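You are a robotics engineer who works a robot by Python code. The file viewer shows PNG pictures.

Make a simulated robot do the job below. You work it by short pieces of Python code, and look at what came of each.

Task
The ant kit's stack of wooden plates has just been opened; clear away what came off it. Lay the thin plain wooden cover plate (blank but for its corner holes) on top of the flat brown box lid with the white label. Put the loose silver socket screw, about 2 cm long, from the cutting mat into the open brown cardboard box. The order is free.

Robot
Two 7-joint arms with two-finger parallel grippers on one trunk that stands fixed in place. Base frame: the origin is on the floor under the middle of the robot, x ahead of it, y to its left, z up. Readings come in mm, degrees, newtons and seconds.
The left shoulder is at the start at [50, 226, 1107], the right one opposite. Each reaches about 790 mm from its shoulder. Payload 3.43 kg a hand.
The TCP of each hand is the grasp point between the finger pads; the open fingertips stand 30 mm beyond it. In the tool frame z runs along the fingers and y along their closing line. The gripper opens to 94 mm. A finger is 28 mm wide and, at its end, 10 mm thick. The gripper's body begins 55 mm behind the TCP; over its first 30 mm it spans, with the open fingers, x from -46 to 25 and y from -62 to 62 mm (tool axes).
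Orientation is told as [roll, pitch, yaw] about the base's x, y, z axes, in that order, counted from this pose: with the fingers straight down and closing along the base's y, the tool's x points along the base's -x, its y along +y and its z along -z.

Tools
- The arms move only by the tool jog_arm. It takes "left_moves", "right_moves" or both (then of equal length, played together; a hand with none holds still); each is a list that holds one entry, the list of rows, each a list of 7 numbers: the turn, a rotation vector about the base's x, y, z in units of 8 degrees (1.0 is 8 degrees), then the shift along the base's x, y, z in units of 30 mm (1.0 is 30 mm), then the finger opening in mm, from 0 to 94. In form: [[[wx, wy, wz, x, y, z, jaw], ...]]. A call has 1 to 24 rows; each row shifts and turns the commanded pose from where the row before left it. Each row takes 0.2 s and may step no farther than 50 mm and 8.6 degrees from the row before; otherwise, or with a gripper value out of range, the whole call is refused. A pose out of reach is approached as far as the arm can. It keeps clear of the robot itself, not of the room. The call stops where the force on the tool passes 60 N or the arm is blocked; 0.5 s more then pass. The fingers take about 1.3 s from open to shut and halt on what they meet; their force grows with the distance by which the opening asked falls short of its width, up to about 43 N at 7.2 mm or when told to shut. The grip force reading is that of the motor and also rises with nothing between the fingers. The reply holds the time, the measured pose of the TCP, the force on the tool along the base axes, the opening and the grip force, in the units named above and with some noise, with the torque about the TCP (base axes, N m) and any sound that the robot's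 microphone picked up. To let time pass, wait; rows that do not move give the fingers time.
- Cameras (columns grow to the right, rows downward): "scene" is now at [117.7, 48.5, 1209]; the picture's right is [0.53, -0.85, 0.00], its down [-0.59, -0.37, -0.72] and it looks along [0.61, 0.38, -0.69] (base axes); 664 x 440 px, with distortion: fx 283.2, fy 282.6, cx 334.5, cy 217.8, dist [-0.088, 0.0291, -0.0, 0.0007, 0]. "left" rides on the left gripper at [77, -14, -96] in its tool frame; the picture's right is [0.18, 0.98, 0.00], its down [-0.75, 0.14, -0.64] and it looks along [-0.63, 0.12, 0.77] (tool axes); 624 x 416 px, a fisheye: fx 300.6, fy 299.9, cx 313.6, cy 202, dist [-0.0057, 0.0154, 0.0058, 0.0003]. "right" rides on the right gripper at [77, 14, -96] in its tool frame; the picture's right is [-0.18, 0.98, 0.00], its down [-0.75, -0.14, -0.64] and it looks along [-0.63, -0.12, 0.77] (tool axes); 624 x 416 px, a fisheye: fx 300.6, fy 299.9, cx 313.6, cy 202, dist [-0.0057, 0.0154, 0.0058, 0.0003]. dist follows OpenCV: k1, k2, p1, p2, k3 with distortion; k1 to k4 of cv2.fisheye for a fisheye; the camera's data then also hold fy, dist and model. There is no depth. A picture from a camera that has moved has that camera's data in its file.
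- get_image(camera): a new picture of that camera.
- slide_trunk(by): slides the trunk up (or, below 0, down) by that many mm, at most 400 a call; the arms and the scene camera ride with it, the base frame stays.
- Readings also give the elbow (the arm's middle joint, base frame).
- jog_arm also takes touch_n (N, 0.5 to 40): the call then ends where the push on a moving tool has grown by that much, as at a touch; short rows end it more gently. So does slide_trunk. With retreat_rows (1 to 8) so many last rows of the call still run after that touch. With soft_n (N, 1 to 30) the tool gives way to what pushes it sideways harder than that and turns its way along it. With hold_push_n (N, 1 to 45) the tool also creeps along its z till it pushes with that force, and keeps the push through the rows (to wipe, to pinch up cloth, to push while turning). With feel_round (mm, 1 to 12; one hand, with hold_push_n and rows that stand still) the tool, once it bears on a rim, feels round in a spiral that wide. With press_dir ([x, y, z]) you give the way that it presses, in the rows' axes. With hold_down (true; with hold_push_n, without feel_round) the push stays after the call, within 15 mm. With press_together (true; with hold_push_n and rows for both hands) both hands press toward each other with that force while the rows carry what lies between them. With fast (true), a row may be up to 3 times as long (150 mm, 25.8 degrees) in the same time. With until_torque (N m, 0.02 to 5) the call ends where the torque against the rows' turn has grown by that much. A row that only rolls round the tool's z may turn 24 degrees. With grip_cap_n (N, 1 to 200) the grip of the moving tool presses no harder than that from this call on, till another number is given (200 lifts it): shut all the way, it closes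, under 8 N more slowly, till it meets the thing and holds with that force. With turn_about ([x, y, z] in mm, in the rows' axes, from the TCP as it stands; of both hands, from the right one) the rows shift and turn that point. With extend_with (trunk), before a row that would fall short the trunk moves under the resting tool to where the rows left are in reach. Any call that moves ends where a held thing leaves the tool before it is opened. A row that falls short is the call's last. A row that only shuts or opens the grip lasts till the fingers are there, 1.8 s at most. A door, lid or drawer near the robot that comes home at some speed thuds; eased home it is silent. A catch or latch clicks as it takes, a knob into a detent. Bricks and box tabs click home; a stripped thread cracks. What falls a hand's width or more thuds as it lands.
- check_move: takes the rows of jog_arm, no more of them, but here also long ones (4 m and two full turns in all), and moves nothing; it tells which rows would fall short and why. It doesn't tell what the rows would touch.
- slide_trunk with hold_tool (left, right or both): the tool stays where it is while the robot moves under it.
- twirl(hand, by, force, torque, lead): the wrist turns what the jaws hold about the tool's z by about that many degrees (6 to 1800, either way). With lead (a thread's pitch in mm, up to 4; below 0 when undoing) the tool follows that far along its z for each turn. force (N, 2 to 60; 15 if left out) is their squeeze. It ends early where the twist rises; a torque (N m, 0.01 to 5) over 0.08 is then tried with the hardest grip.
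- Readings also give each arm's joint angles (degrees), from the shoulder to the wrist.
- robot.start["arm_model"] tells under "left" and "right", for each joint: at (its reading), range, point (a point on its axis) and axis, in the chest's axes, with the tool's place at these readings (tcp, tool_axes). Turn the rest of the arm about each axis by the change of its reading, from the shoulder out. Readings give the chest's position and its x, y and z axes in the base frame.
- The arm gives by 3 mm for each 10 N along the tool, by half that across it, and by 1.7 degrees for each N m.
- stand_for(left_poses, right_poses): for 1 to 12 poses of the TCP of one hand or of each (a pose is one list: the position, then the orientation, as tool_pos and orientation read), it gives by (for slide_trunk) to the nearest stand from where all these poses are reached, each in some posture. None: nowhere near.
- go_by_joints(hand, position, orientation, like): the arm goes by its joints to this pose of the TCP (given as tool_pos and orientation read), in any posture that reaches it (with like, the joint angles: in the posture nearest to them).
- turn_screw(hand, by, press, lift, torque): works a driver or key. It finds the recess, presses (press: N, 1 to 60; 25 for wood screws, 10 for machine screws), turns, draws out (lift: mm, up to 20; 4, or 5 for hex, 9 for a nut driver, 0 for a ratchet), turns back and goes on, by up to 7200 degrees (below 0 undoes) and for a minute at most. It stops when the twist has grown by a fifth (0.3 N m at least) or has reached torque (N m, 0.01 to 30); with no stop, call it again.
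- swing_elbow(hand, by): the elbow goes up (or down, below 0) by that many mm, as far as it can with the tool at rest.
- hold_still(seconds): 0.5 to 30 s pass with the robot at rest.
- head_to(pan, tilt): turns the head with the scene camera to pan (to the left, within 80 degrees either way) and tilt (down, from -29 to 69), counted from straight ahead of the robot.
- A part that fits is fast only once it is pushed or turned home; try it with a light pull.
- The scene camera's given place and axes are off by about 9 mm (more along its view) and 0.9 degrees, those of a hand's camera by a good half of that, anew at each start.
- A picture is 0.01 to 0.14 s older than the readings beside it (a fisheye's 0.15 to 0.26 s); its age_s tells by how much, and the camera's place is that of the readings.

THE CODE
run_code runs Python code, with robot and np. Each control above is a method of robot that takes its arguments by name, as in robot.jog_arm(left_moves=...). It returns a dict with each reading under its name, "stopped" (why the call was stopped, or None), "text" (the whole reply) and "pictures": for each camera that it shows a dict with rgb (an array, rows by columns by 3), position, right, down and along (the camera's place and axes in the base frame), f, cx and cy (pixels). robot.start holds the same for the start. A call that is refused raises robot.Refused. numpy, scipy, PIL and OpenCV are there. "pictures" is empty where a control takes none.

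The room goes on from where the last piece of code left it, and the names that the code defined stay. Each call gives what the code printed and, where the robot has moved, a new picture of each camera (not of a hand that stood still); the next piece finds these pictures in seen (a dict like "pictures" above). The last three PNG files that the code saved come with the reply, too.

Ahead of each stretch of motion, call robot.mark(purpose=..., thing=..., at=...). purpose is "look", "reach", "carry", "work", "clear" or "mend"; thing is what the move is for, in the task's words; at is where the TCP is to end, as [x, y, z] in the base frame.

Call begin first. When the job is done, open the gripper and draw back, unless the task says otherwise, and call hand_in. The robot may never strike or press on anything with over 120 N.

Request:
begin()

```text
The code runs in /workdir/runs/start0.
clock: 0.0
left_tool_pos: [336.8, 428.5, 1084.1]
left_orientation: [0.0, 0.1, 0.0]
left_wrist_force: [-0.6, -1.1, 0.1]
left_ft_torque: [0.01, -0.02, -0.02]
left_gripper_width: 94.1
left_finger_force: 0.1
left_joint angles: [4.9, 108.8, 12.9, 106.7, 113.5, -100.9, 20.3]
left_elbow: [59.7, 510.1, 1209.8]
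right_tool_pos: [446.7, 35.1, 1111.7]
right_orientation: [0.0, 0.0, 0.0]
right_wrist_force: [-0.8, 0.8, 0.6]
right_ft_torque: [-0.05, 0.0, 0.0]
right_gripper_width: 94.2
right_finger_force: 0.0
right_joint angles: [112.8, 3.5, -84.8, 69.8, -70.4, 103.5, -110.3]
right_elbow: [328.6, -227.1, 1226.9]
trunk travel left (down, up): [-134.0, 132.0]
chest position: [0.1, 1.0, 1107.8]
chest axes: [[1.0, 0.0, 0.0], [0.0, 1.0, 0.0], [0.0, 0.0, 1.0]]
head pan, tilt: [32.0, 43.7]
at 0 s; pictures: scene, right, left
```

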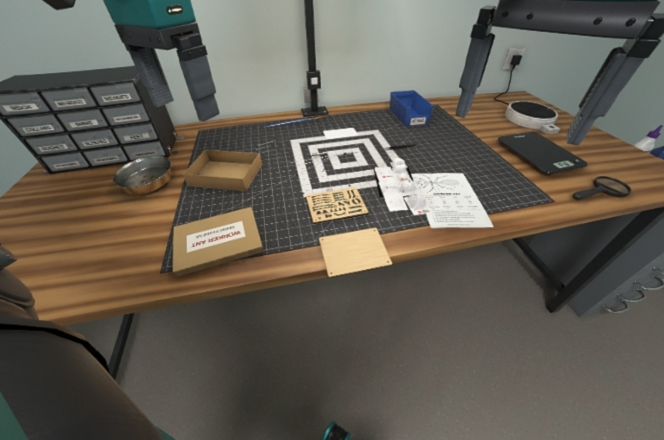

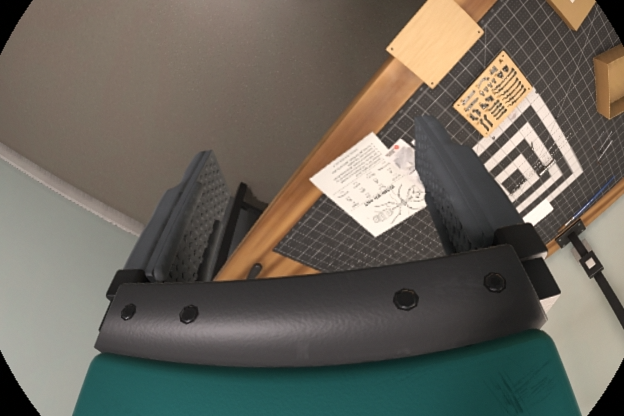

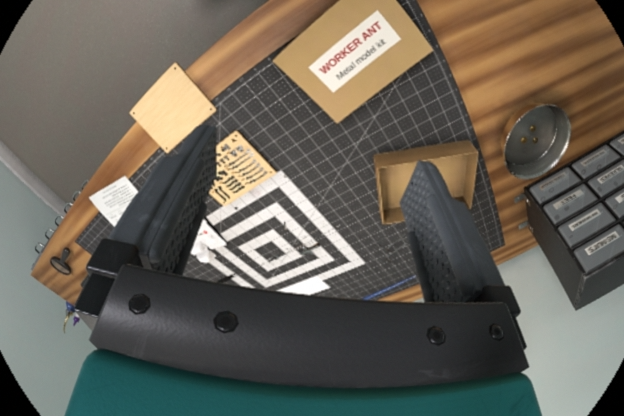

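```python
import cv2, json
from PIL import Image
S=robot.start
print({k:(v if k not in('pictures','arm_model','text') else '...') for k,v in S.items()})
print(S['arm_model'])
P0=S['pictures']
for k,p in P0.items():
    print(k,{a:b for a,b in p.items() if a!='rgb'})
    im=Image.fromarray(p['rgb']); im=im.resize((im.width*3,im.height*3),Image.LANCZOS); im.save(k+'0.png')
import os; print(os.getcwd())
```

```text
{'stopped': None, 'text': '...', 'clock': 0.0, 'left_tool_pos': [336.8, 428.5, 1084.1], 'left_orientation': [0.0, 0.1, 0.0], 'left_wrist_force': [-0.6, -1.1, 0.1], 'left_ft_torque': [0.01, -0.02, -0.02], 'left_gripper_width': 94.1, 'left_finger_force': 0.1, 'left_joint angles': [4.9, 108.8, 12.9, 106.7, 113.5, -100.9, 20.3], 'left_elbow': [59.7, 510.1, 1209.8], 'right_tool_pos': [446.7, 35.1, 1111.7], 'right_orientation': [0.0, 0.0, 0.0], 'right_wrist_force': [-0.8, 0.8, 0.6], 'right_ft_torque': [-0.05, 0.0, 0.0], 'right_gripper_width': 94.2, 'right_finger_force': 0.0, 'right_joint angles': [112.8, 3.5, -84.8, 69.8, -70.4, 103.5, -110.3], 'right_elbow': [328.6, -227.1, 1226.9], 'trunk travel left (down, up)': [-134.0, 132.0], 'chest position': [0.1, 1.0, 1107.8], 'chest axes': [[1.0, 0.0, 0.0], [0.0, 1.0, 0.0], [0.0, 0.0, 1.0]], 'head pan, tilt': [32.0, 43.7], 'pictures': '...', 'arm_model': '...'}
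{'left': {'at': [4.89, 108.75, 12.88, 106.69, 113.46, -100.9, 20.3], 'range': [[-66.0, 170.0], [-23.0, 147.0], [-147.0, 147.0], [2.0, 144.0], [-164.0, 164.0], [-115.0, 115.0], [-172.0, 172.0]], 'point': [[50.0, 161.2, 0.0], [50.0, 225.6, 0.0], [47.5, 311.9, 29.2], [60.7, 511.9, 103.2], [152.3, 497.5, 128.8], [336.5, 429.4, 166.6], [336.5, 429.5, 111.6]], 'axis': [[0.0, -1.0, 0.0], [0.9964, 0.0, 0.0852], [0.0274, -0.9469, -0.3203], [0.3008, 0.3134, -0.9007], [-0.921, 0.3406, -0.1891], [-0.3469, -0.9379, -0.0001], [0.0, -0.0001, 1.0]], 'slides': [False, False, False, False, False, False, False], 'tcp': [336.5, 429.5, -23.4], 'tool_axes': [[-1.0, -0.0001, 0.0], [-0.0001, 1.0, 0.0001], [0.0, 0.0001, -1.0]]}, 'right': {'at': [112.82, 3.53, -84.82, 69.82, -70.38, 103.51, -110.32], 'range': [[-66.0, 170.0], [-23.0, 147.0], [-147.0, 147.0], [2.0, 144.0], [-164.0, 164.0], [-115.0, 115.0], [-172.0, 172.0]], 'point': [[50.0, -161.2, 0.0], [50.0, -225.6, 0.0], [133.8, -231.2, 35.3], [329.9, -224.4, 119.7], [378.8, -146.7, 148.3], [446.3, 35.6, 195.1], [446.3, 35.6, 140.1]], 'axis': [[0.0, -1.0, 0.0], [0.3878, 0.0, -0.9217], [0.92, -0.0616, 0.3871], [-0.3914, -0.0902, 0.9158], [0.3375, 0.9118, 0.234], [-0.9378, 0.3471, 0.0], [0.0002, 0.0004, -1.0]], 'slides': [False, False, False, False, False, False, False], 'tcp': [446.3, 35.7, 5.1], 'tool_axes': [[-1.0, 0.0, -0.0002], [0.0, 1.0, 0.0004], [0.0002, 0.0004, -1.0]]}}
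scene {'position': array([ 117.7,   48.5, 1209. ]), 'right': array([ 0.5295, -0.8483,  0.    ]), 'down': array([-0.5861, -0.3659, -0.7229]), 'along': array([ 0.6133,  0.3828, -0.6909]), 'f': 283.2, 'cx': 334.5, 'cy': 217.8, 'fy': 282.6, 'dist': array([-0.088 ,  0.0291, -0.    ,  0.0007,  0.    ]), 'model': 'radial', 'age_s': 0.024}
right {'position': array([ 370.5,   50.5, 1208.8]), 'right': array([0.1846, 0.9828, 0.0012]), 'down': array([ 0.7528, -0.1421,  0.6427]), 'along': array([ 0.6319, -0.1177, -0.7661]), 'f': 300.6, 'cx': 313.6, 'cy': 202.0, 'fy': 299.9, 'dist': array([-0.0057,  0.0154,  0.0058,  0.0003]), 'model': 'fisheye', 'age_s': 0.17}
left {'position': array([ 261.2,  416. , 1181.1]), 'right': array([-0.1844,  0.9829, -0.001 ]), 'down': array([0.7532, 0.142 , 0.6423]), 'along': array([ 0.6314,  0.1177, -0.7665]), 'f': 300.6, 'cx': 313.6, 'cy': 202.0, 'fy': 299.9, 'dist': array([-0.0057,  0.0154,  0.0058,  0.0003]), 'model': 'fisheye', 'age_s': 0.213}
/workdir/runs/start0
at 0 s; pictures: scene0.png, right0.png, left0.png
```

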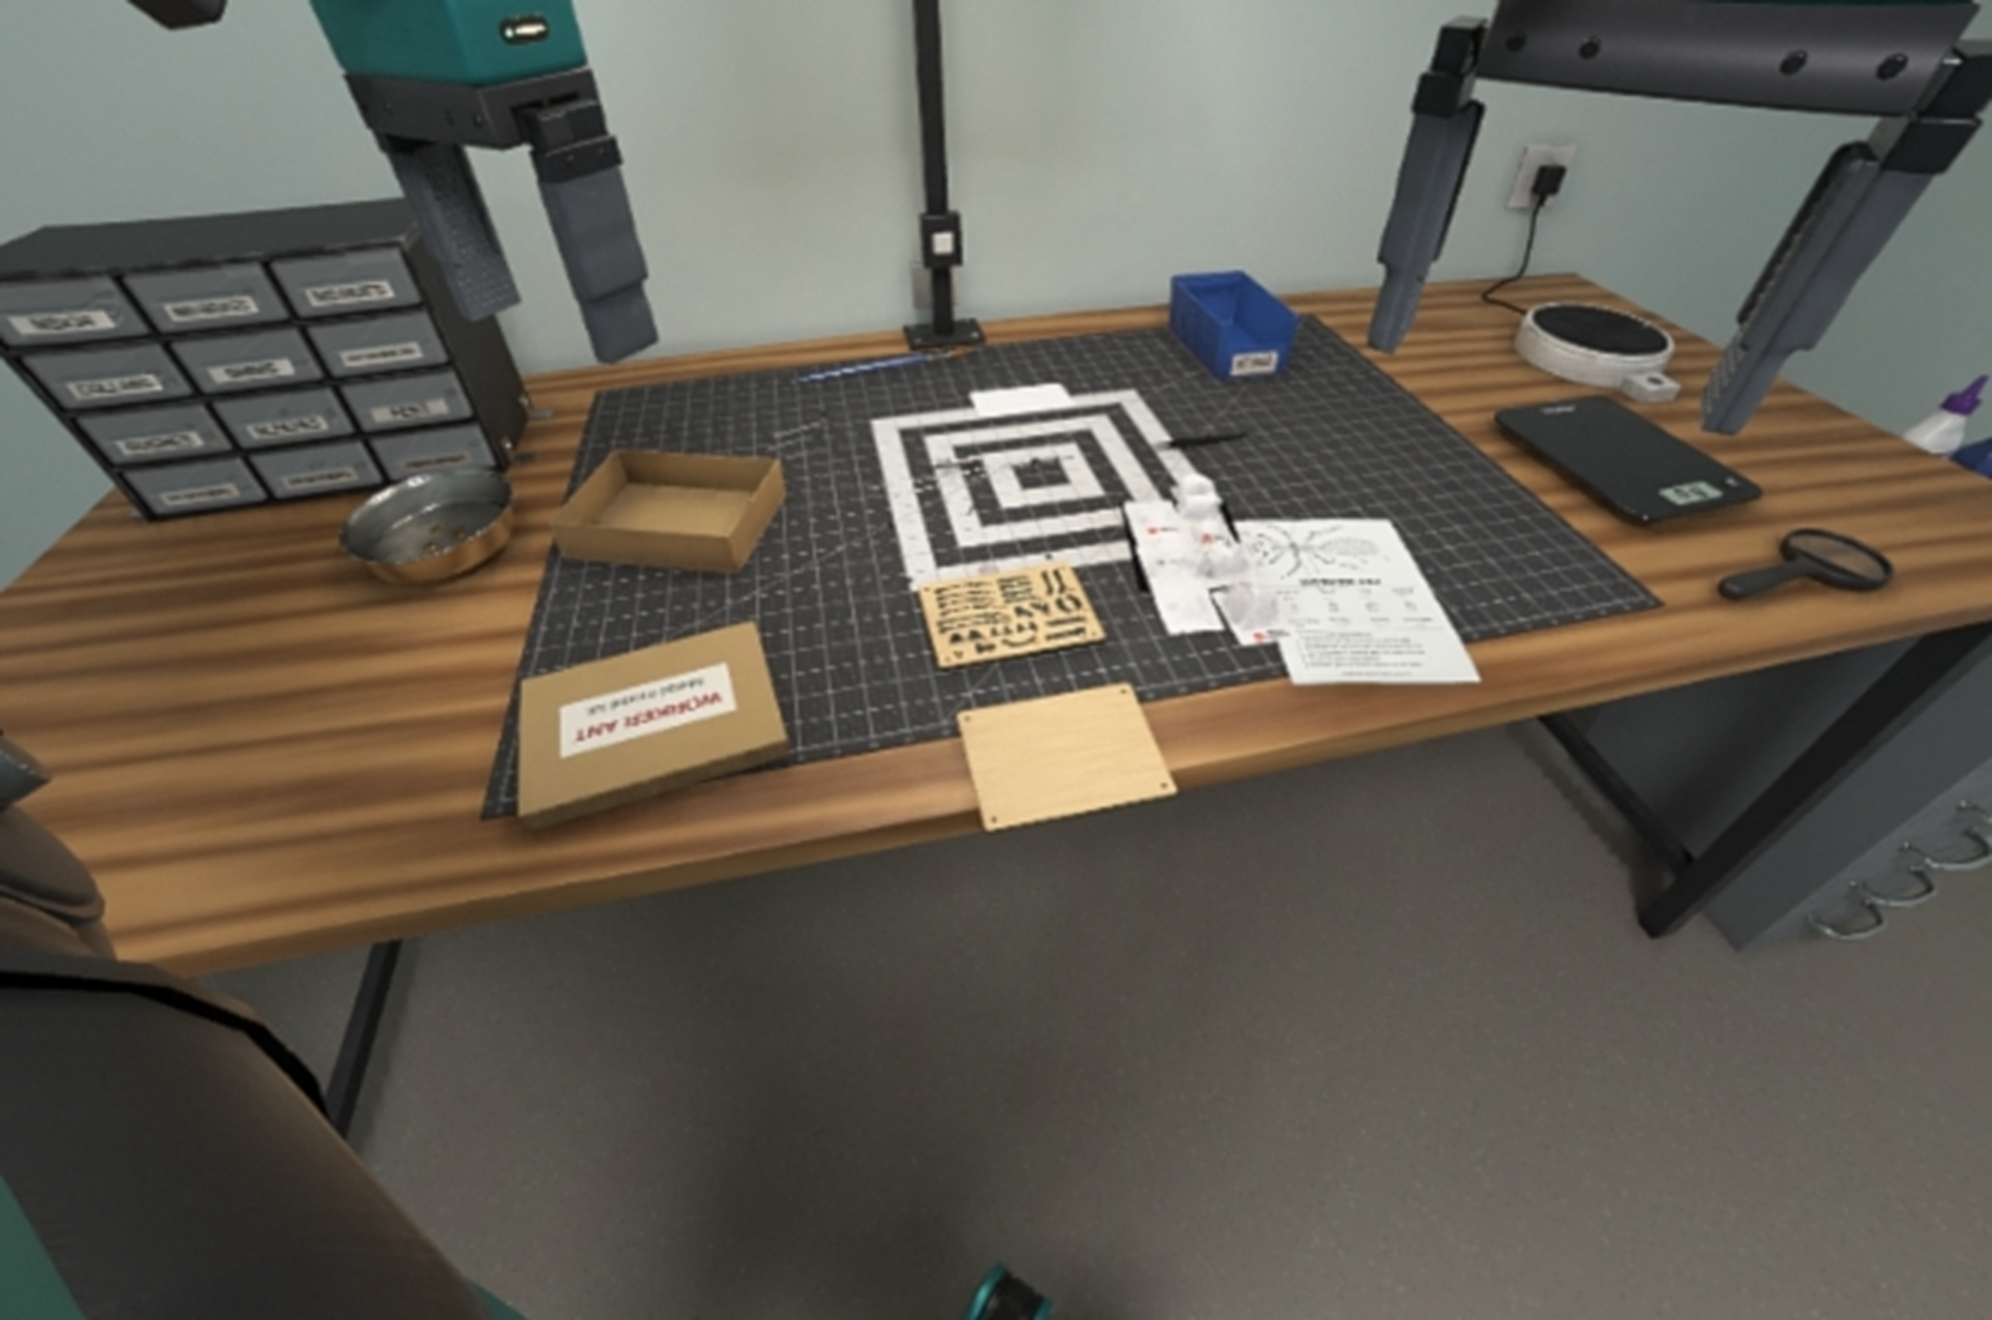

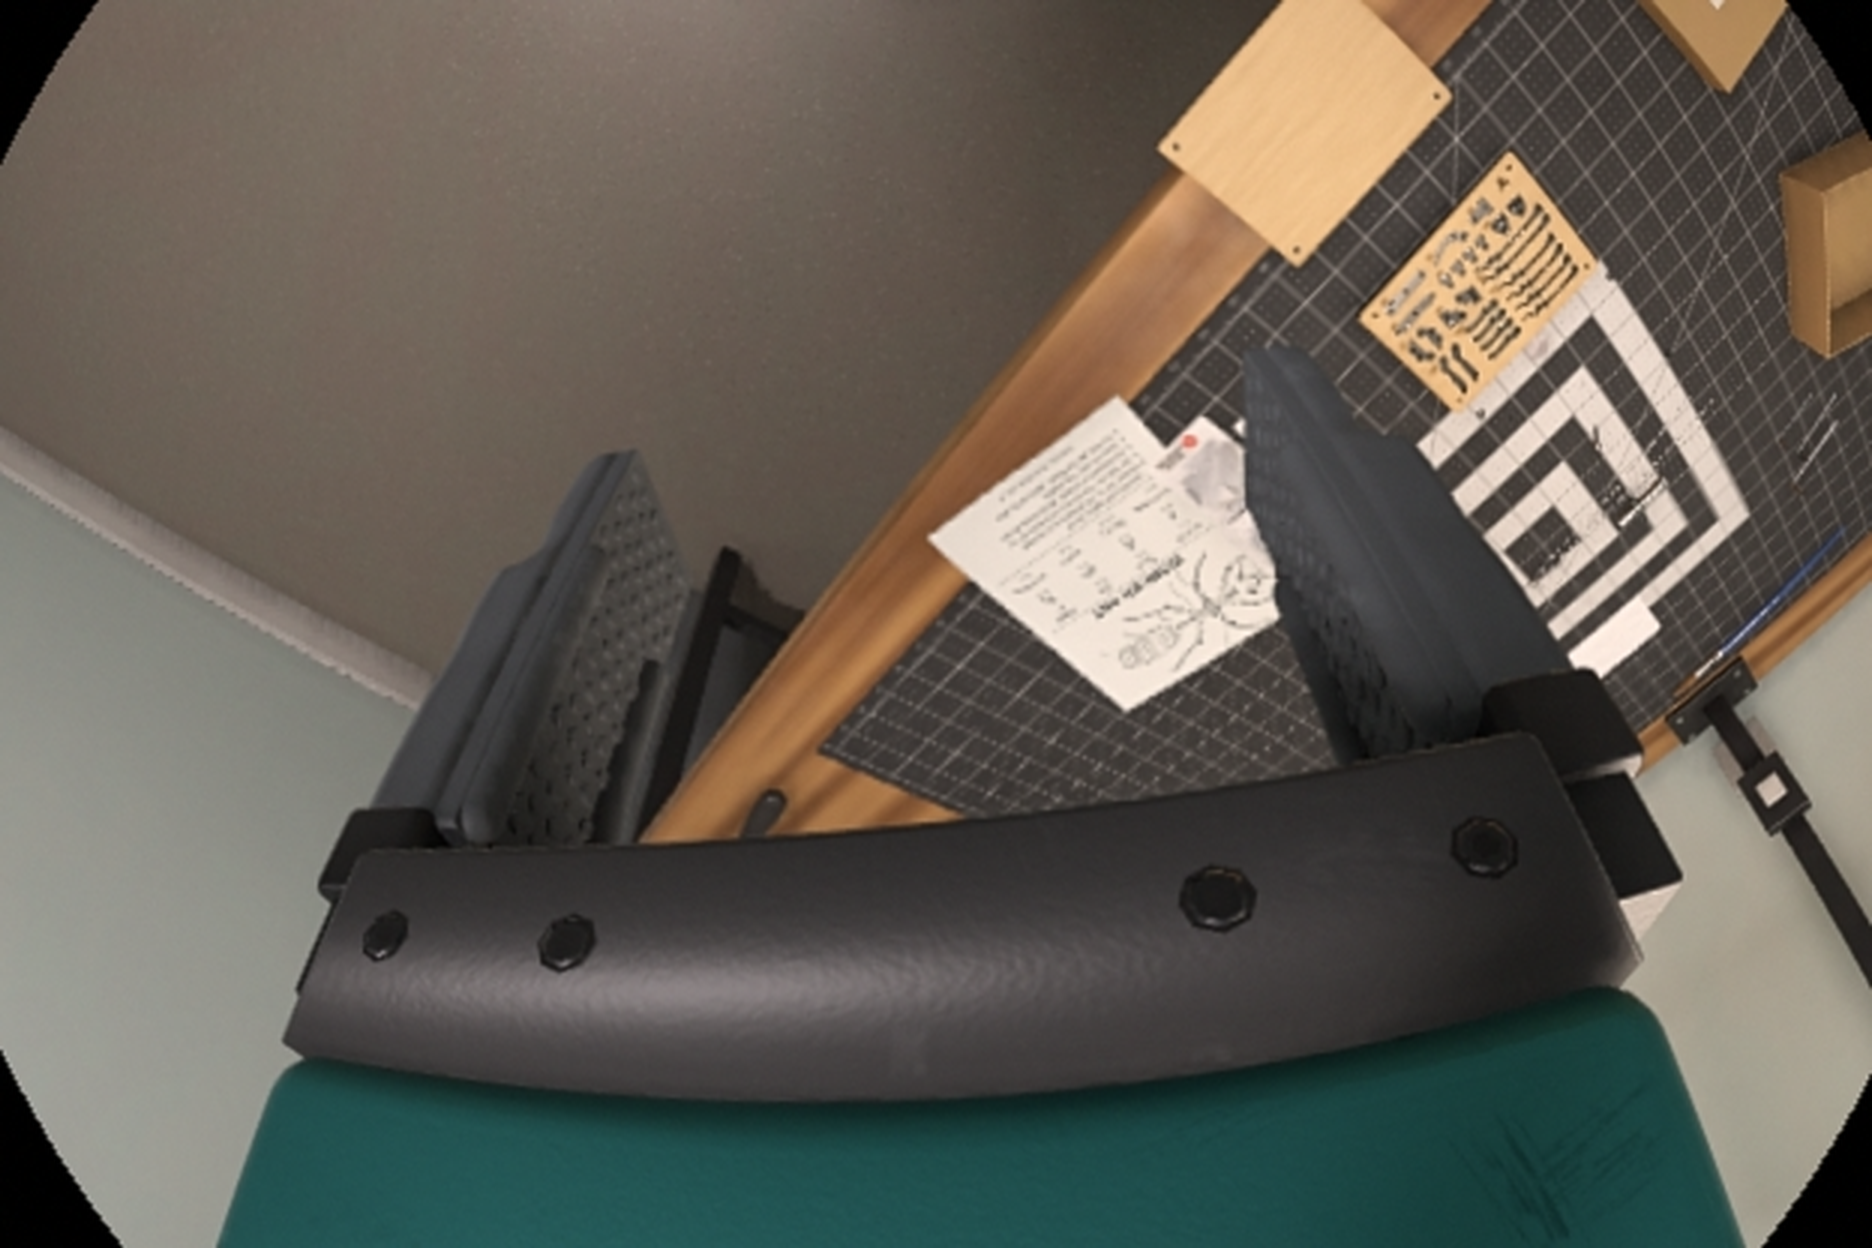

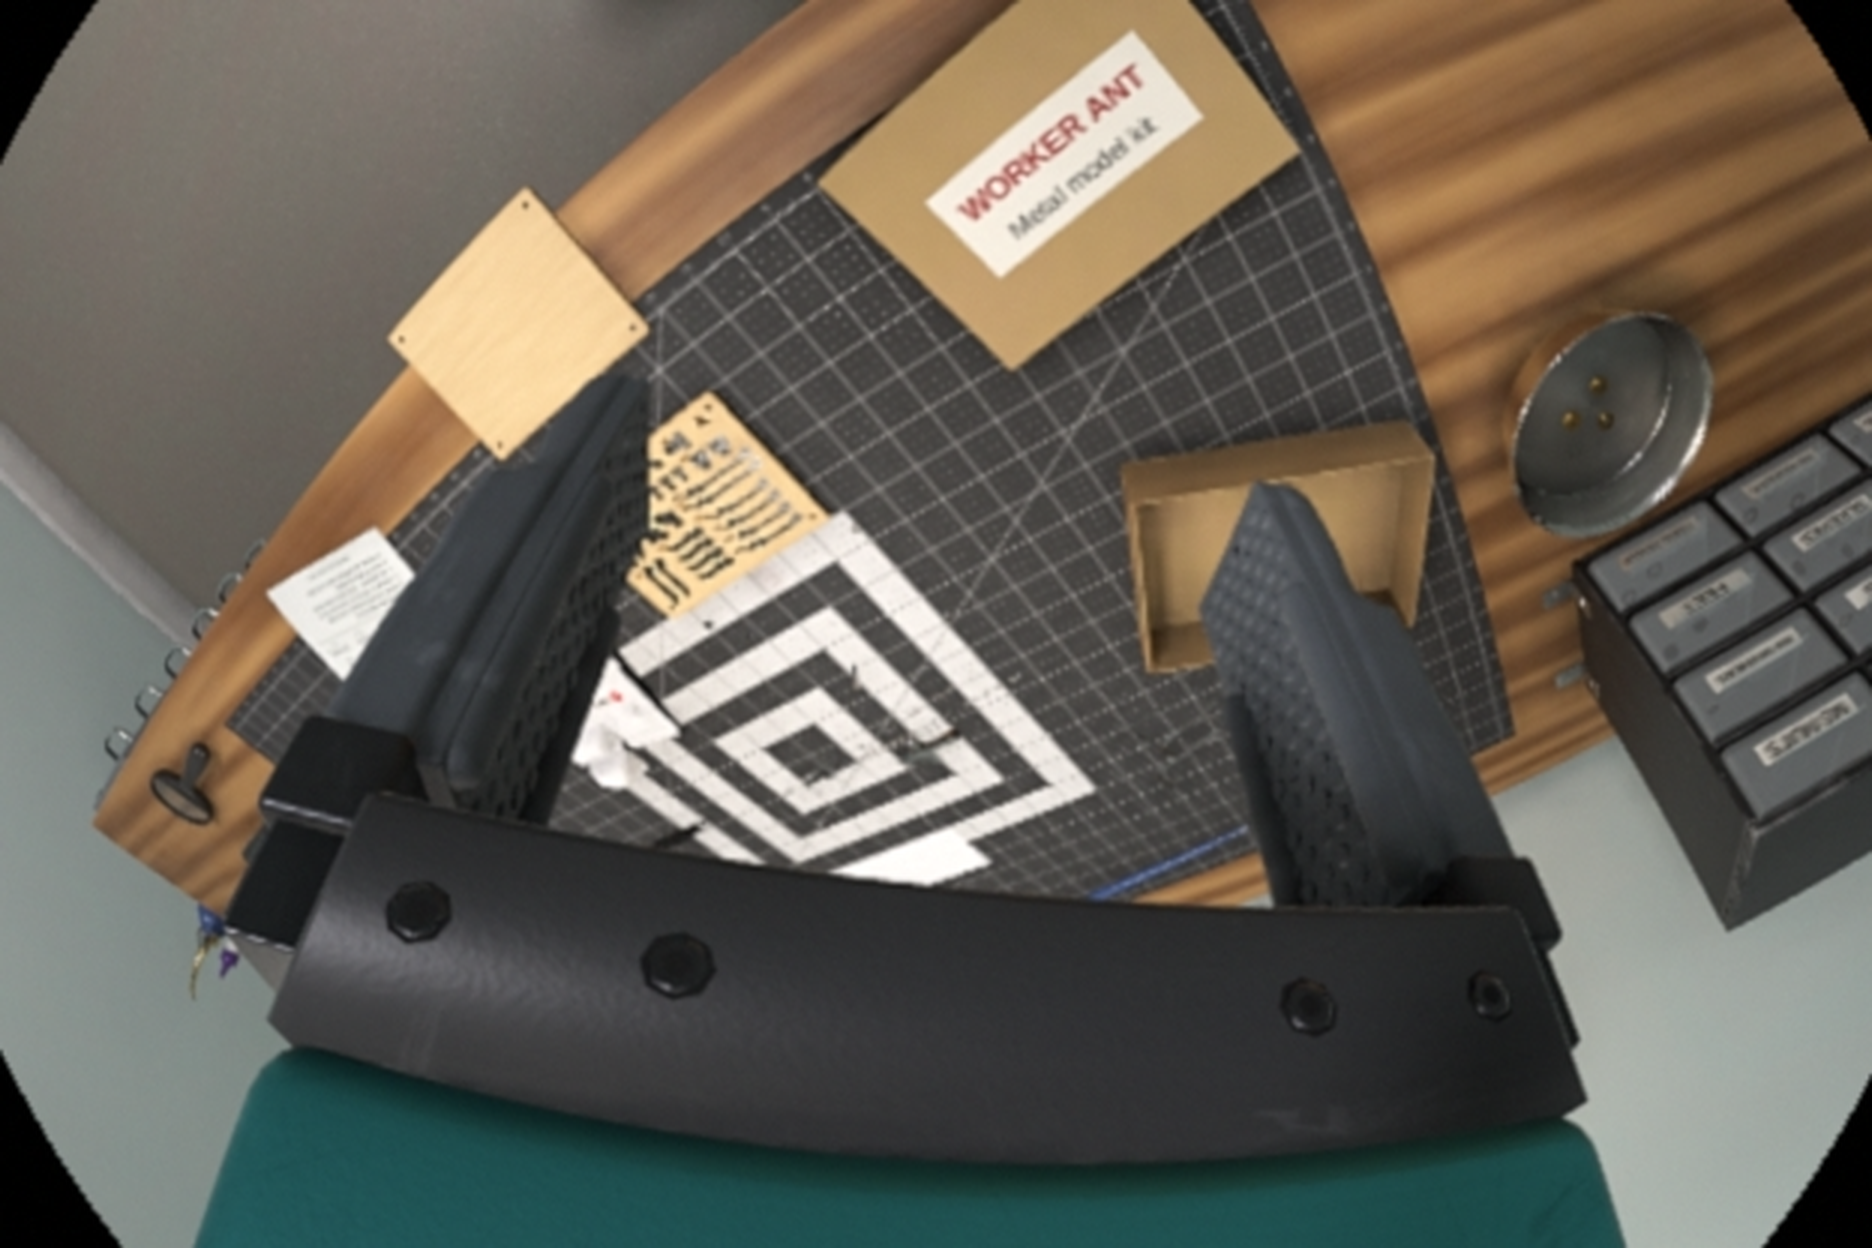

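```python
from scipy.spatial.transform import Rotation as Rot
def Kof(p): return np.array([[p['f'],0,p['cx']],[0,p['fy'],p['cy']],[0,0,1.]])
def Rof(p): return np.array([p['right'],p['down'],p['along']],float)
def ray(p,uv):
    uv=np.array(uv,float).reshape(-1,1,2)
    if p['model']=='fisheye': n=cv2.fisheye.undistortPoints(uv,Kof(p),np.array(p['dist'],float))
    else: n=cv2.undistortPointsIter(uv,Kof(p),np.array(p['dist'],float),None,None,(3,100,1e-9))
    n=n.reshape(-1,2); d=np.c_[n,np.ones(len(n))]@Rof(p)
    d/=np.linalg.norm(d,axis=1)[:,None]
    return d if len(d)>1 else d[0]
def proj(p,X):
    X=np.array(X,float).reshape(-1,3); c=(X-p['position'])@Rof(p).T
    d=p['dist']
    if p['model']=='fisheye':
        r=np.hypot(c[:,0],c[:,1]); th=np.arctan2(r,c[:,2]); td=th*(1+d[0]*th**2+d[1]*th**4+d[2]*th**6+d[3]*th**8)
        s=td/np.maximum(r,1e-9); x=c[:,0]*s; y=c[:,1]*s
    else:
        a=c[:,0]/c[:,2]; b=c[:,1]/c[:,2]; r2=a*a+b*b; k=1+d[0]*r2+d[1]*r2**2+d[4]*r2**3
        x=a*k+2*d[2]*a*b+d[3]*(r2+2*a*a); y=b*k+d[2]*(r2+2*b*b)+2*d[3]*a*b
    return np.c_[x*p['f']+p['cx'],y*p['fy']+p['cy']]
def onz(p,uv,z):
    d=np.atleast_2d(ray(p,uv)); t=(z-p['position'][2])/d[:,2]; X=p['position']+d*t[:,None]
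    return X if len(X)>1 else X[0]
def tri(obs):
    A=np.zeros((3,3)); b=np.zeros(3)
    for p,uv in obs:
        d=ray(p,uv); M=np.eye(3)-np.outer(d,d); A+=M; b+=M@p['position']
    X=np.linalg.solve(A,b)
    return X,[np.round(proj(p,X)[0]-np.array(uv),1) for p,uv in obs]
def grab(cam,n=6):
    ps=[]
    for i in range(n):
        r=robot.get_image(camera=cam); ps.append(r['pictures'][cam])
    p=dict(ps[-1]); p['rgb']=np.clip(np.mean([q['rgb'].astype(float) for q in ps],0),0,255).astype(np.uint8)
    for k in('position','right','down','along'): p[k]=np.mean([q[k] for q in ps],0)
    return p
def crop(p,box,s,name,grid=10):
    from PIL import ImageDraw
    x0,y0,x1,y1=box
    im=Image.fromarray(p['rgb']).crop(box).resize(((x1-x0)*s,(y1-y0)*s),Image.BICUBIC)
    dr=ImageDraw.Draw(im)
    if grid:
        for x in range((x0//grid+1)*grid,x1,grid):
            X=(x-x0+.5)*s; dr.line([(X,0),(X,6)],fill=(255,255,0)); dr.text((X+2,6),str(x),fill=(255,255,0))
        for y in range((y0//grid+1)*grid,y1,grid):
            Y=(y-y0+.5)*s; dr.line([(0,Y),(6,Y)],fill=(255,255,0)); dr.text((8,Y-5),str(y),fill=(255,255,0))
    im.save(name); return im
A={c:grab(c,8) for c in('scene','left','right')}
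crop(A['scene'],(280,120,440,290),7,'a.png')
crop(A['left'],(190,120,380,300),6,'b.png')
crop(A['right'],(440,40,600,230),6,'c.png')
np.set_printoptions(precision=1,suppress=True)
f=lambda x,y:((x+.5)/3-.5,(y+.5)/3-.5)
print(tri([(A['scene'],f(1164,786)),(A['left'],f(401,339)),(A['right'],f(1176,147))]))
print(tri([(A['scene'],f(1123,691)),(A['left'],f(499,444)),(A['right'],f(1297,250))]))
print(tri([(A['scene'],f(967,719)),(A['left'],f(632,328)),(A['right'],f(1437,96))]))
print(tri([(A['scene'],f(993,819)),(A['left'],f(525,205))]))
print('screw?',tri([(A['scene'],f(1048,556)),(A['left'],f(708,623)),(A['right'],f(1480,412))]))
```

```text
(array([472.1, 146.7, 754.6]), [array([-1.4, -1.9]), array([ 0.2, -1.5]), array([-2.8,  0.7])])
(array([532.6, 207.8, 759.7]), [array([-1.3, -1.7]), array([ 0.2, -1.1]), array([-2.6,  0.3])])
(array([450.4, 290.3, 759.6]), [array([-1. , -2.3]), array([ 0.4, -1.8]), array([-2.8,  0.3])])
(array([392. , 226.7, 749.4]), [array([ 0.8, -0.8]), array([ 0.6, -1.3])])
screw? (array([647.8, 337.2, 758.1]), [array([-1. , -1.3]), array([ 0., -1.]), array([-1.8,  0.2])])
at 0 s; pictures: a.png, b.png, c.png
```

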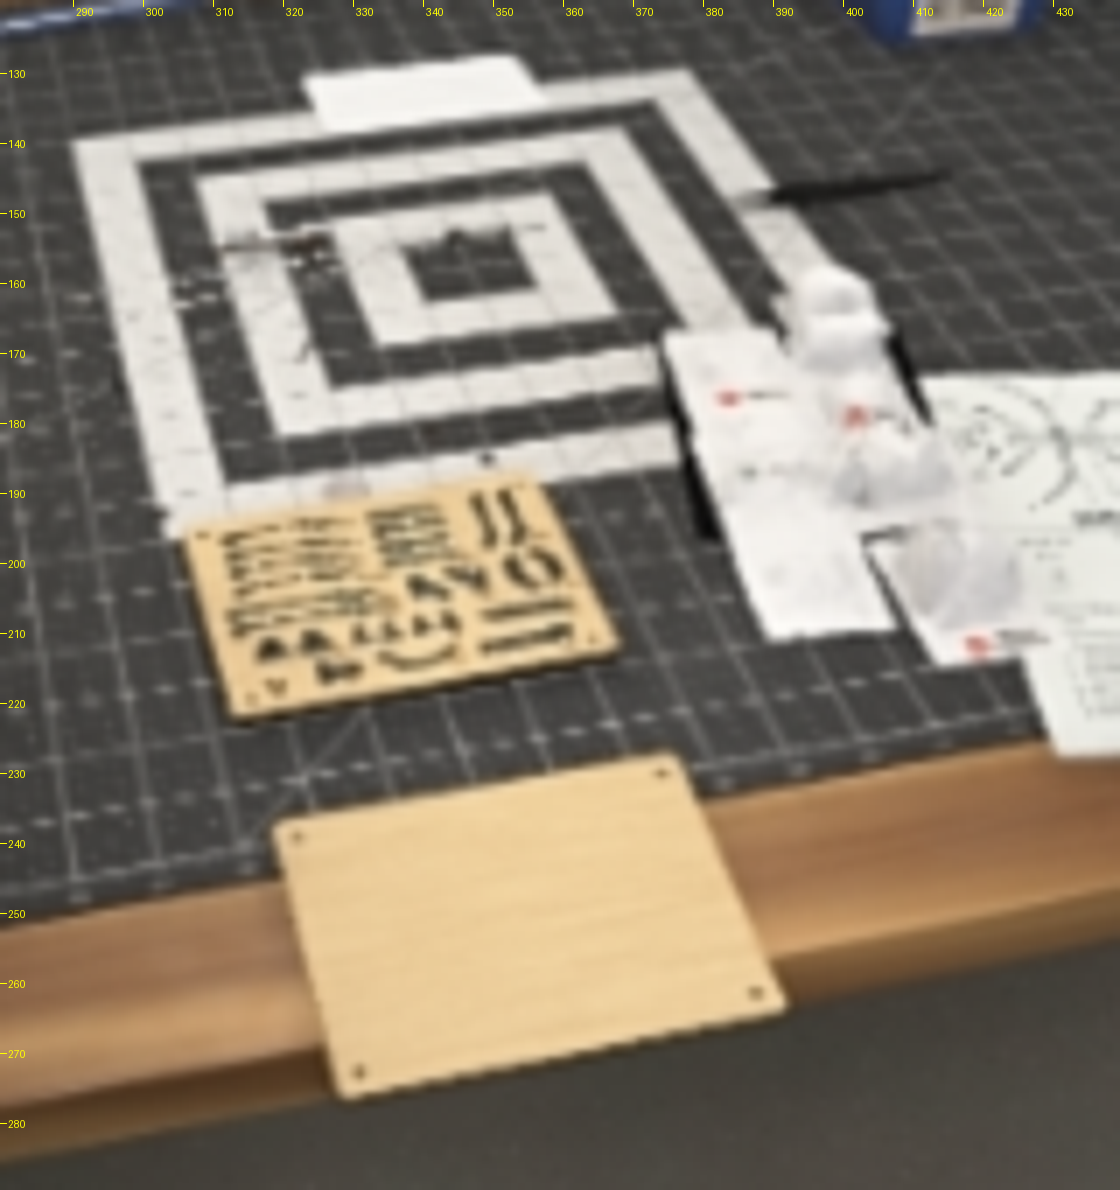

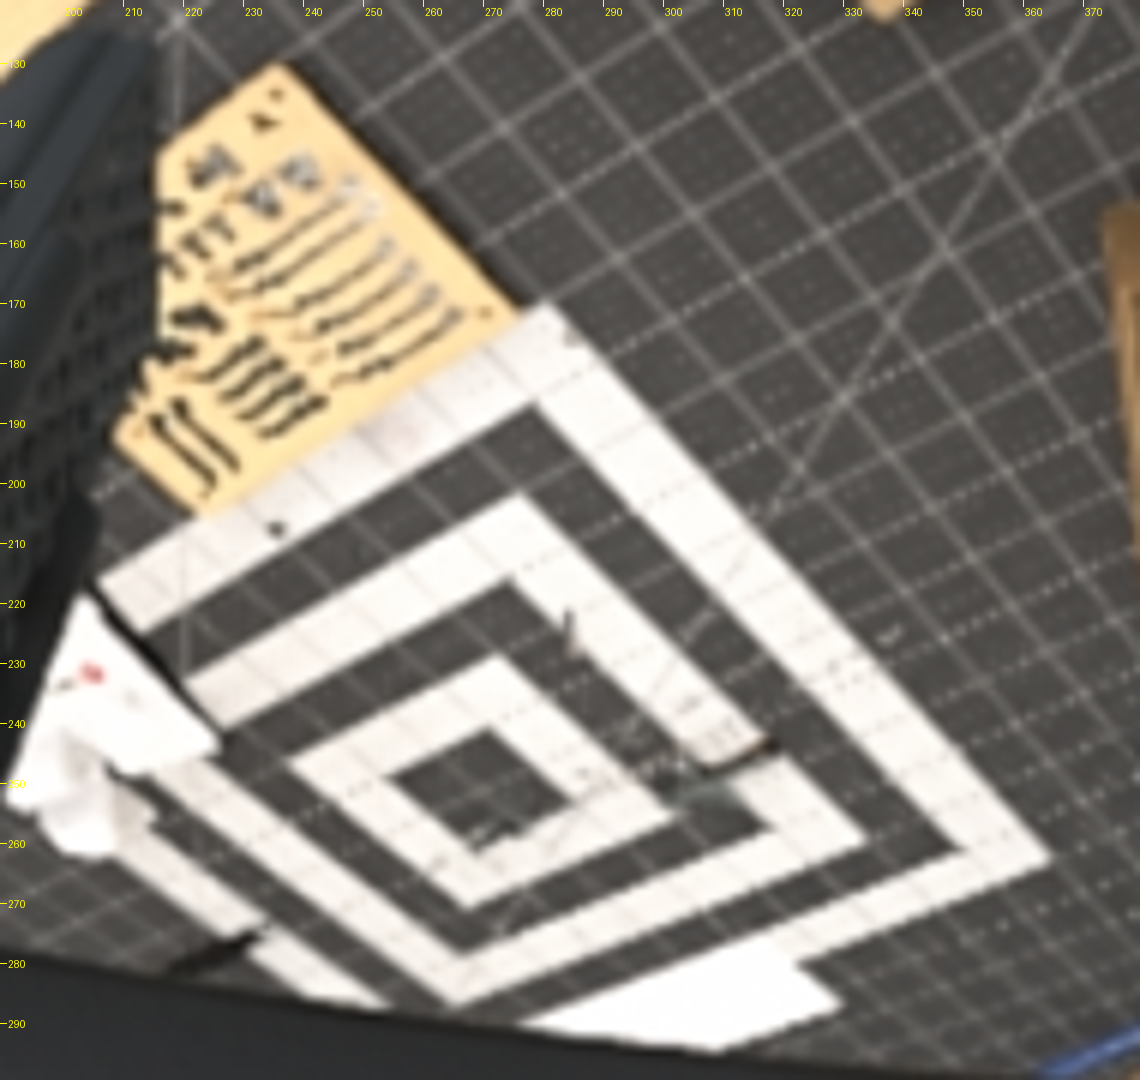

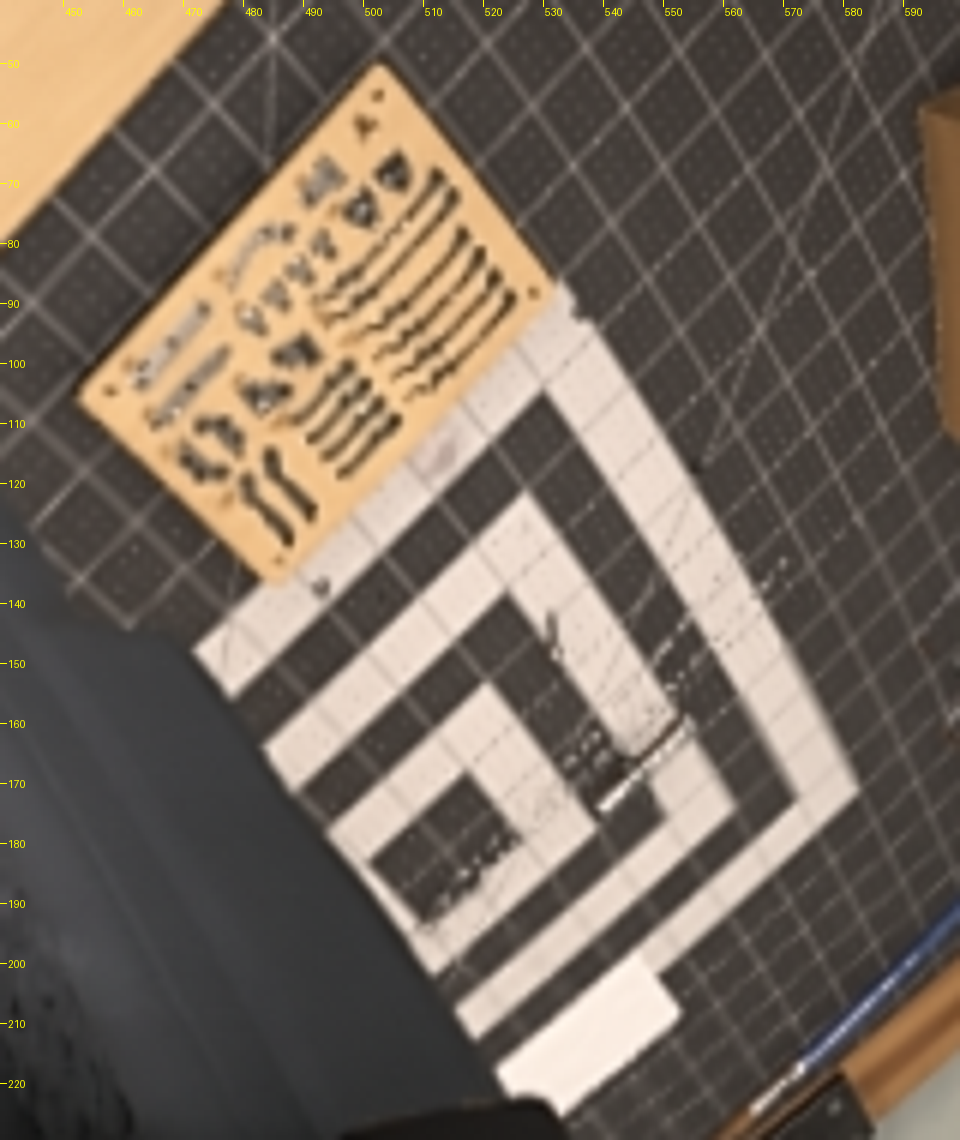

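```python
print('screw?',tri([(A['scene'],(323,168.3)),(A['left'],(284.5,225)),(A['right'],(532,145.5))]))
def ortho(p,z,x0,x1,y0,y1,s=1.5,name=None,grid=50):
    from PIL import ImageDraw
    W=int((y1-y0)*s);H=int((x1-x0)*s)
    ys=y1-(np.arange(W)+.5)/s; xs=x1-(np.arange(H)+.5)/s
    Y,X=np.meshgrid(ys,xs)
    uv=proj(p,np.c_[X.ravel(),Y.ravel(),np.full(X.size,z)]).reshape(H,W,2).astype(np.float32)
    im=cv2.remap(p['rgb'],uv[...,0],uv[...,1],cv2.INTER_CUBIC)
    im=Image.fromarray(im); dr=ImageDraw.Draw(im)
    if grid:
        for x in range(int(np.ceil(x0/grid))*grid,int(x1),grid):
            v=(x1-x)*s; dr.line([(0,v),(8,v)],fill=(255,255,0)); dr.text((10,v-5),'x%d'%x,fill=(255,255,0))
        for y in range(int(np.ceil(y0/grid))*grid,int(y1),grid):
            u=(y1-y)*s; dr.line([(u,0),(u,8)],fill=(255,255,0)); dr.text((u+2,8),'y%d'%y,fill=(255,255,0))
    if name: im.save(name)
    return im
for c,n in zip(('scene','left','right'),'abc'): ortho(A[c],757,150,1000,0,850,1.4,n+'.png')
```

```text
screw? (array([672.5, 435.4, 762.5]), [array([-0.7, -1.4]), array([ 0.2, -0.6]), array([-1.7, -0.4])])
at 0 s; pictures: a.png, b.png, c.png
```

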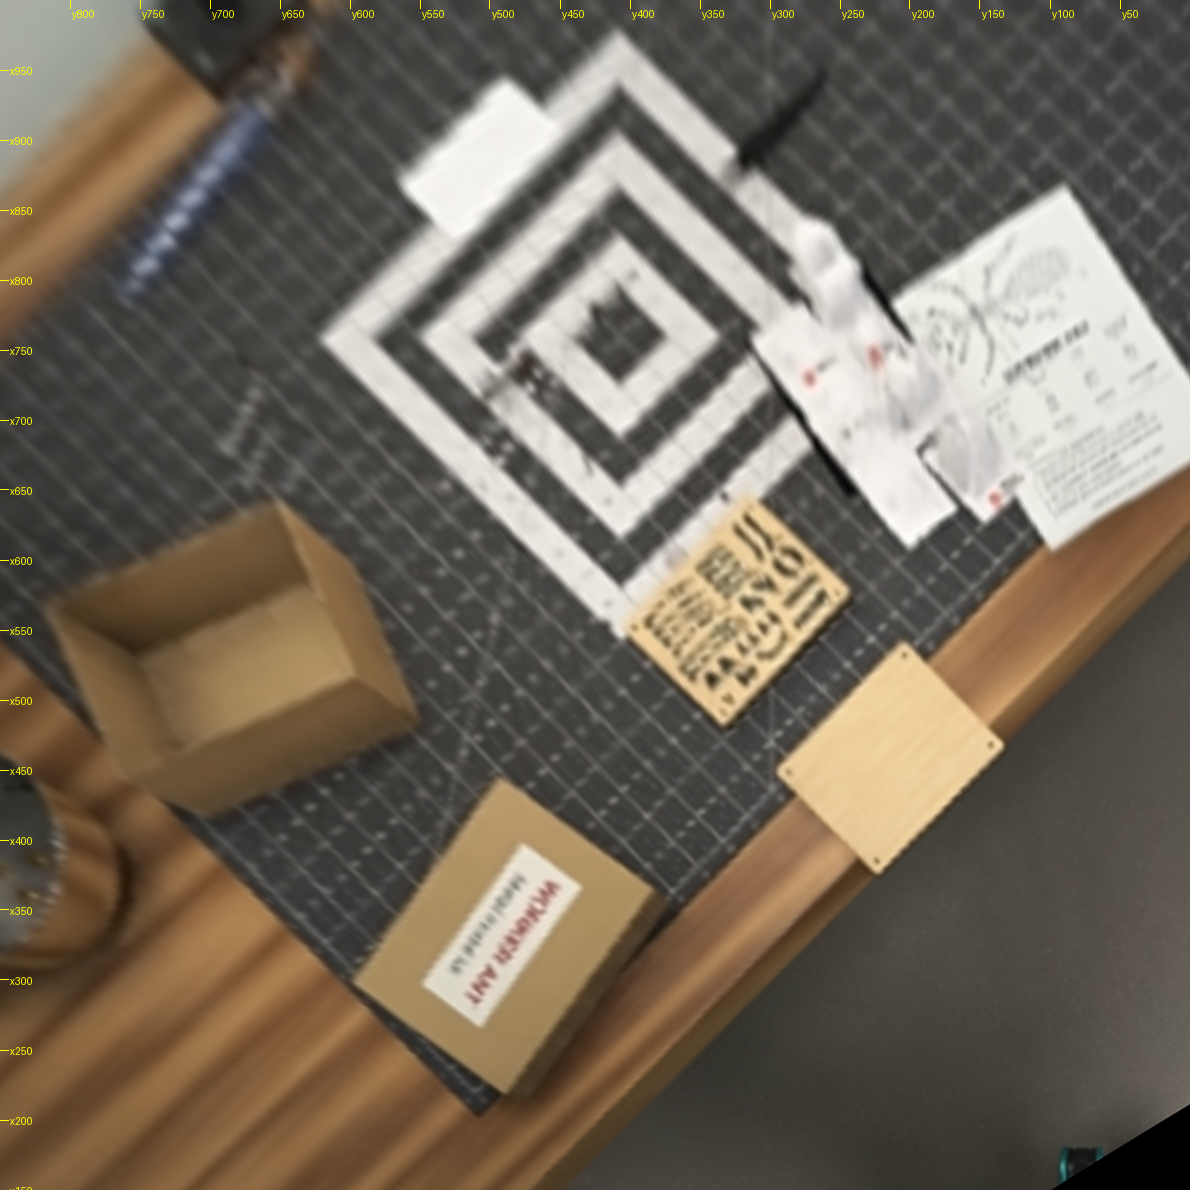

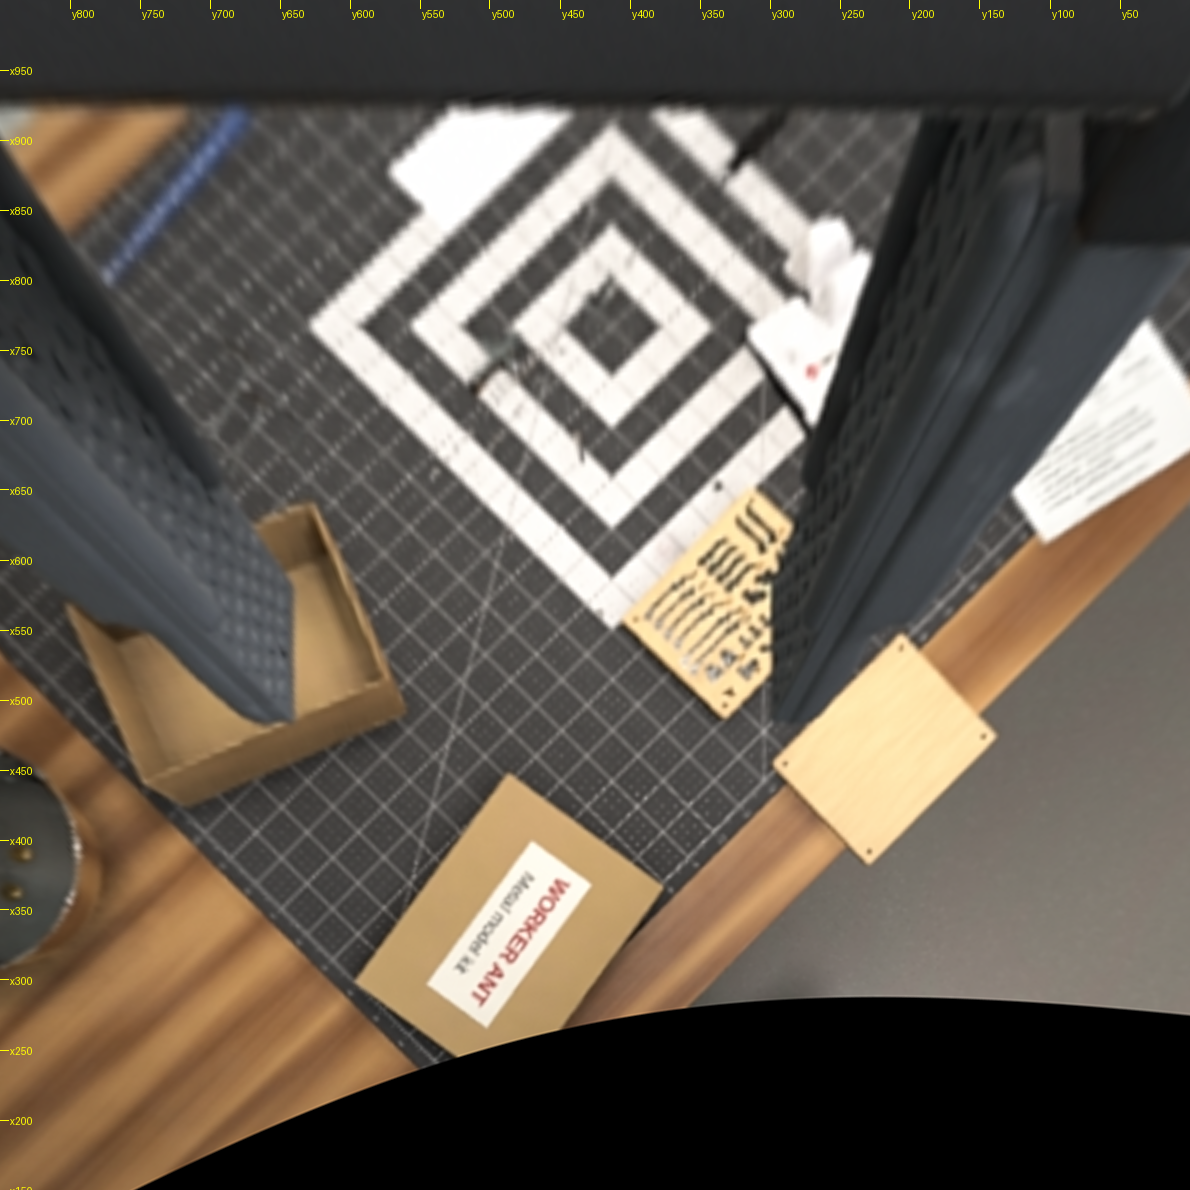

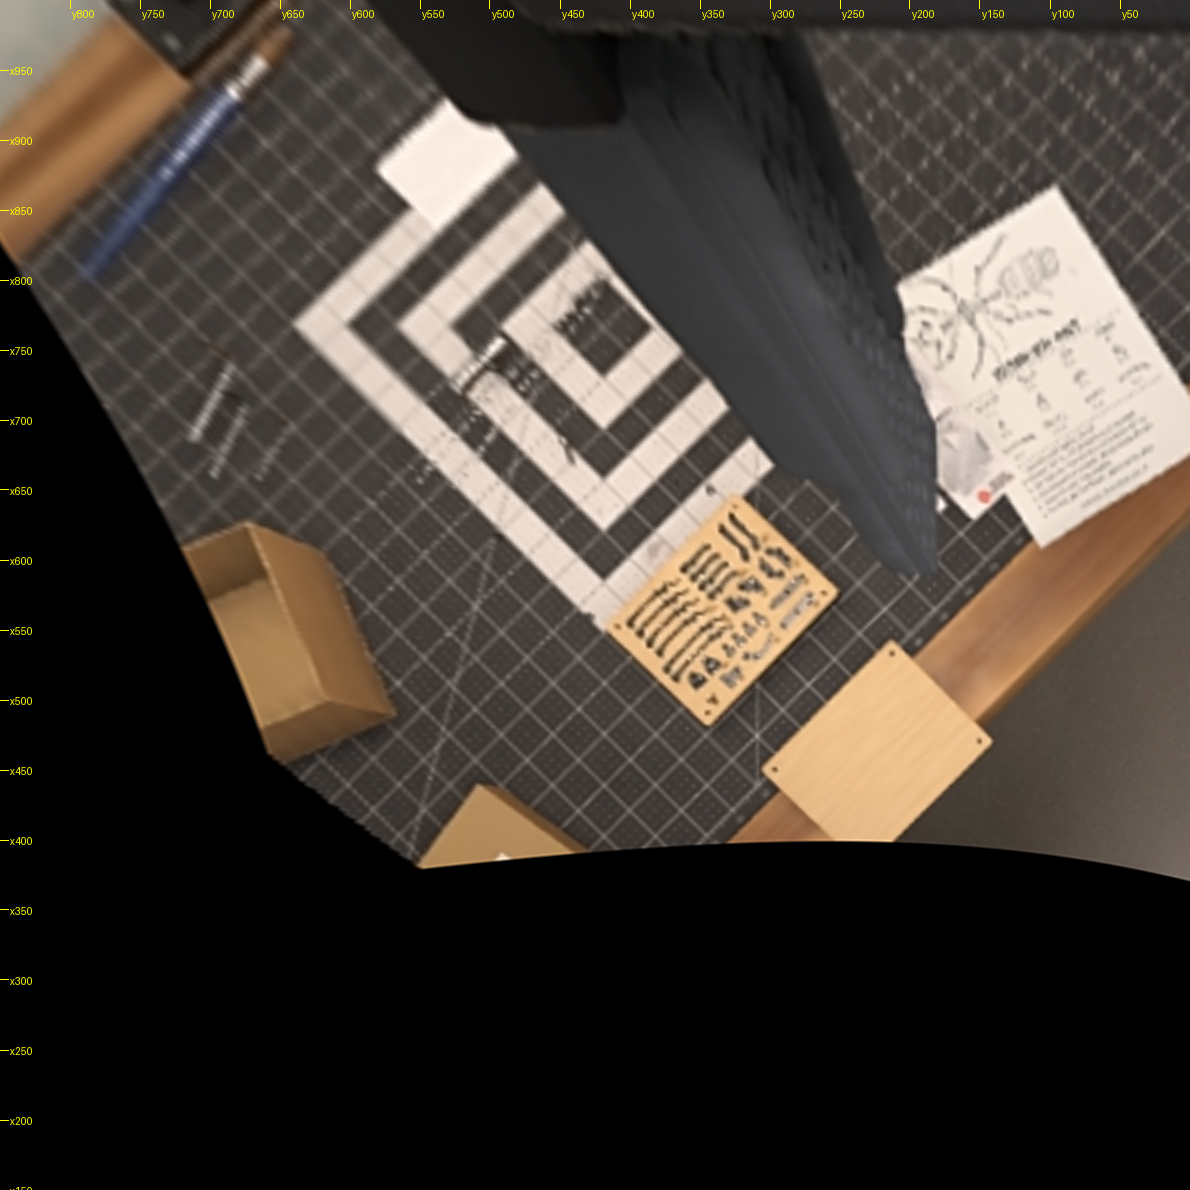

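```python
R0=np.diag([-1.,1,-1])
def RO(o): return Rot.from_euler('xyz',o,degrees=True).as_matrix()@R0
def OR(R): return Rot.from_matrix(R@R0).as_euler('xyz',degrees=True)
def sf(**k):
    try:
        r=robot.stand_for(**k); return r['text']
    except robot.Refused as e: return 'REF '+str(e)
for hand in('left','right'):
  for o1,o2 in(([90,0,-45],[90,0,-36]),([-90,0,135],[-90,0,144])):
    print(hand,o1)
    for ps in ([[415,172,757]+o1],[[380,137,757]+o1],[[275,405,777]+o2],[[255,377,777]+o2]):
        print('   ',ps,sf(**{hand+'_poses':ps}))
for t in (0,10,15,20,25,30,35):
    print(t,sf(left_poses=[[675-30*np.sin(np.radians(t)),435,757+30,0,-t,0]]))
print(sf(left_poses=[[520,660,810,0,-25,30]]))
crop(A['scene'],(440,0,664,160),6,'a.png')
crop(A['scene'],(90,0,250,140),7,'b.png')
```

```text
left [90, 0, -45]
    [[415, 172, 757, 90, 0, -45]] by: 0.0
    [[380, 137, 757, 90, 0, -45]] by: 0.0
    [[275, 405, 777, 90, 0, -36]] by: 0.0
    [[255, 377, 777, 90, 0, -36]] by: 0.0
left [-90, 0, 135]
    [[415, 172, 757, -90, 0, 135]] by: None
    [[380, 137, 757, -90, 0, 135]] by: None
    [[275, 405, 777, -90, 0, 144]] by: 0.0
    [[255, 377, 777, -90, 0, 144]] by: 0.0
right [90, 0, -45]
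    [[415, 172, 757, 90, 0, -45]] by: 0.0
    [[380, 137, 757, 90, 0, -45]] by: 0.0
    [[275, 405, 777, 90, 0, -36]] by: None
    [[255, 377, 777, 90, 0, -36]] by: None
right [-90, 0, 135]
    [[415, 172, 757, -90, 0, 135]] by: -100.0
    [[380, 137, 757, -90, 0, 135]] by: 0.0
    [[275, 405, 777, -90, 0, 144]] by: None
    [[255, 377, 777, -90, 0, 144]] by: None
0 by: None
10 by: None
15 by: None
20 by: None
25 by: None
30 by: -100.0
35 by: -100.0
by: -100.0
at 0 s; pictures: scene, a.png, b.png
```

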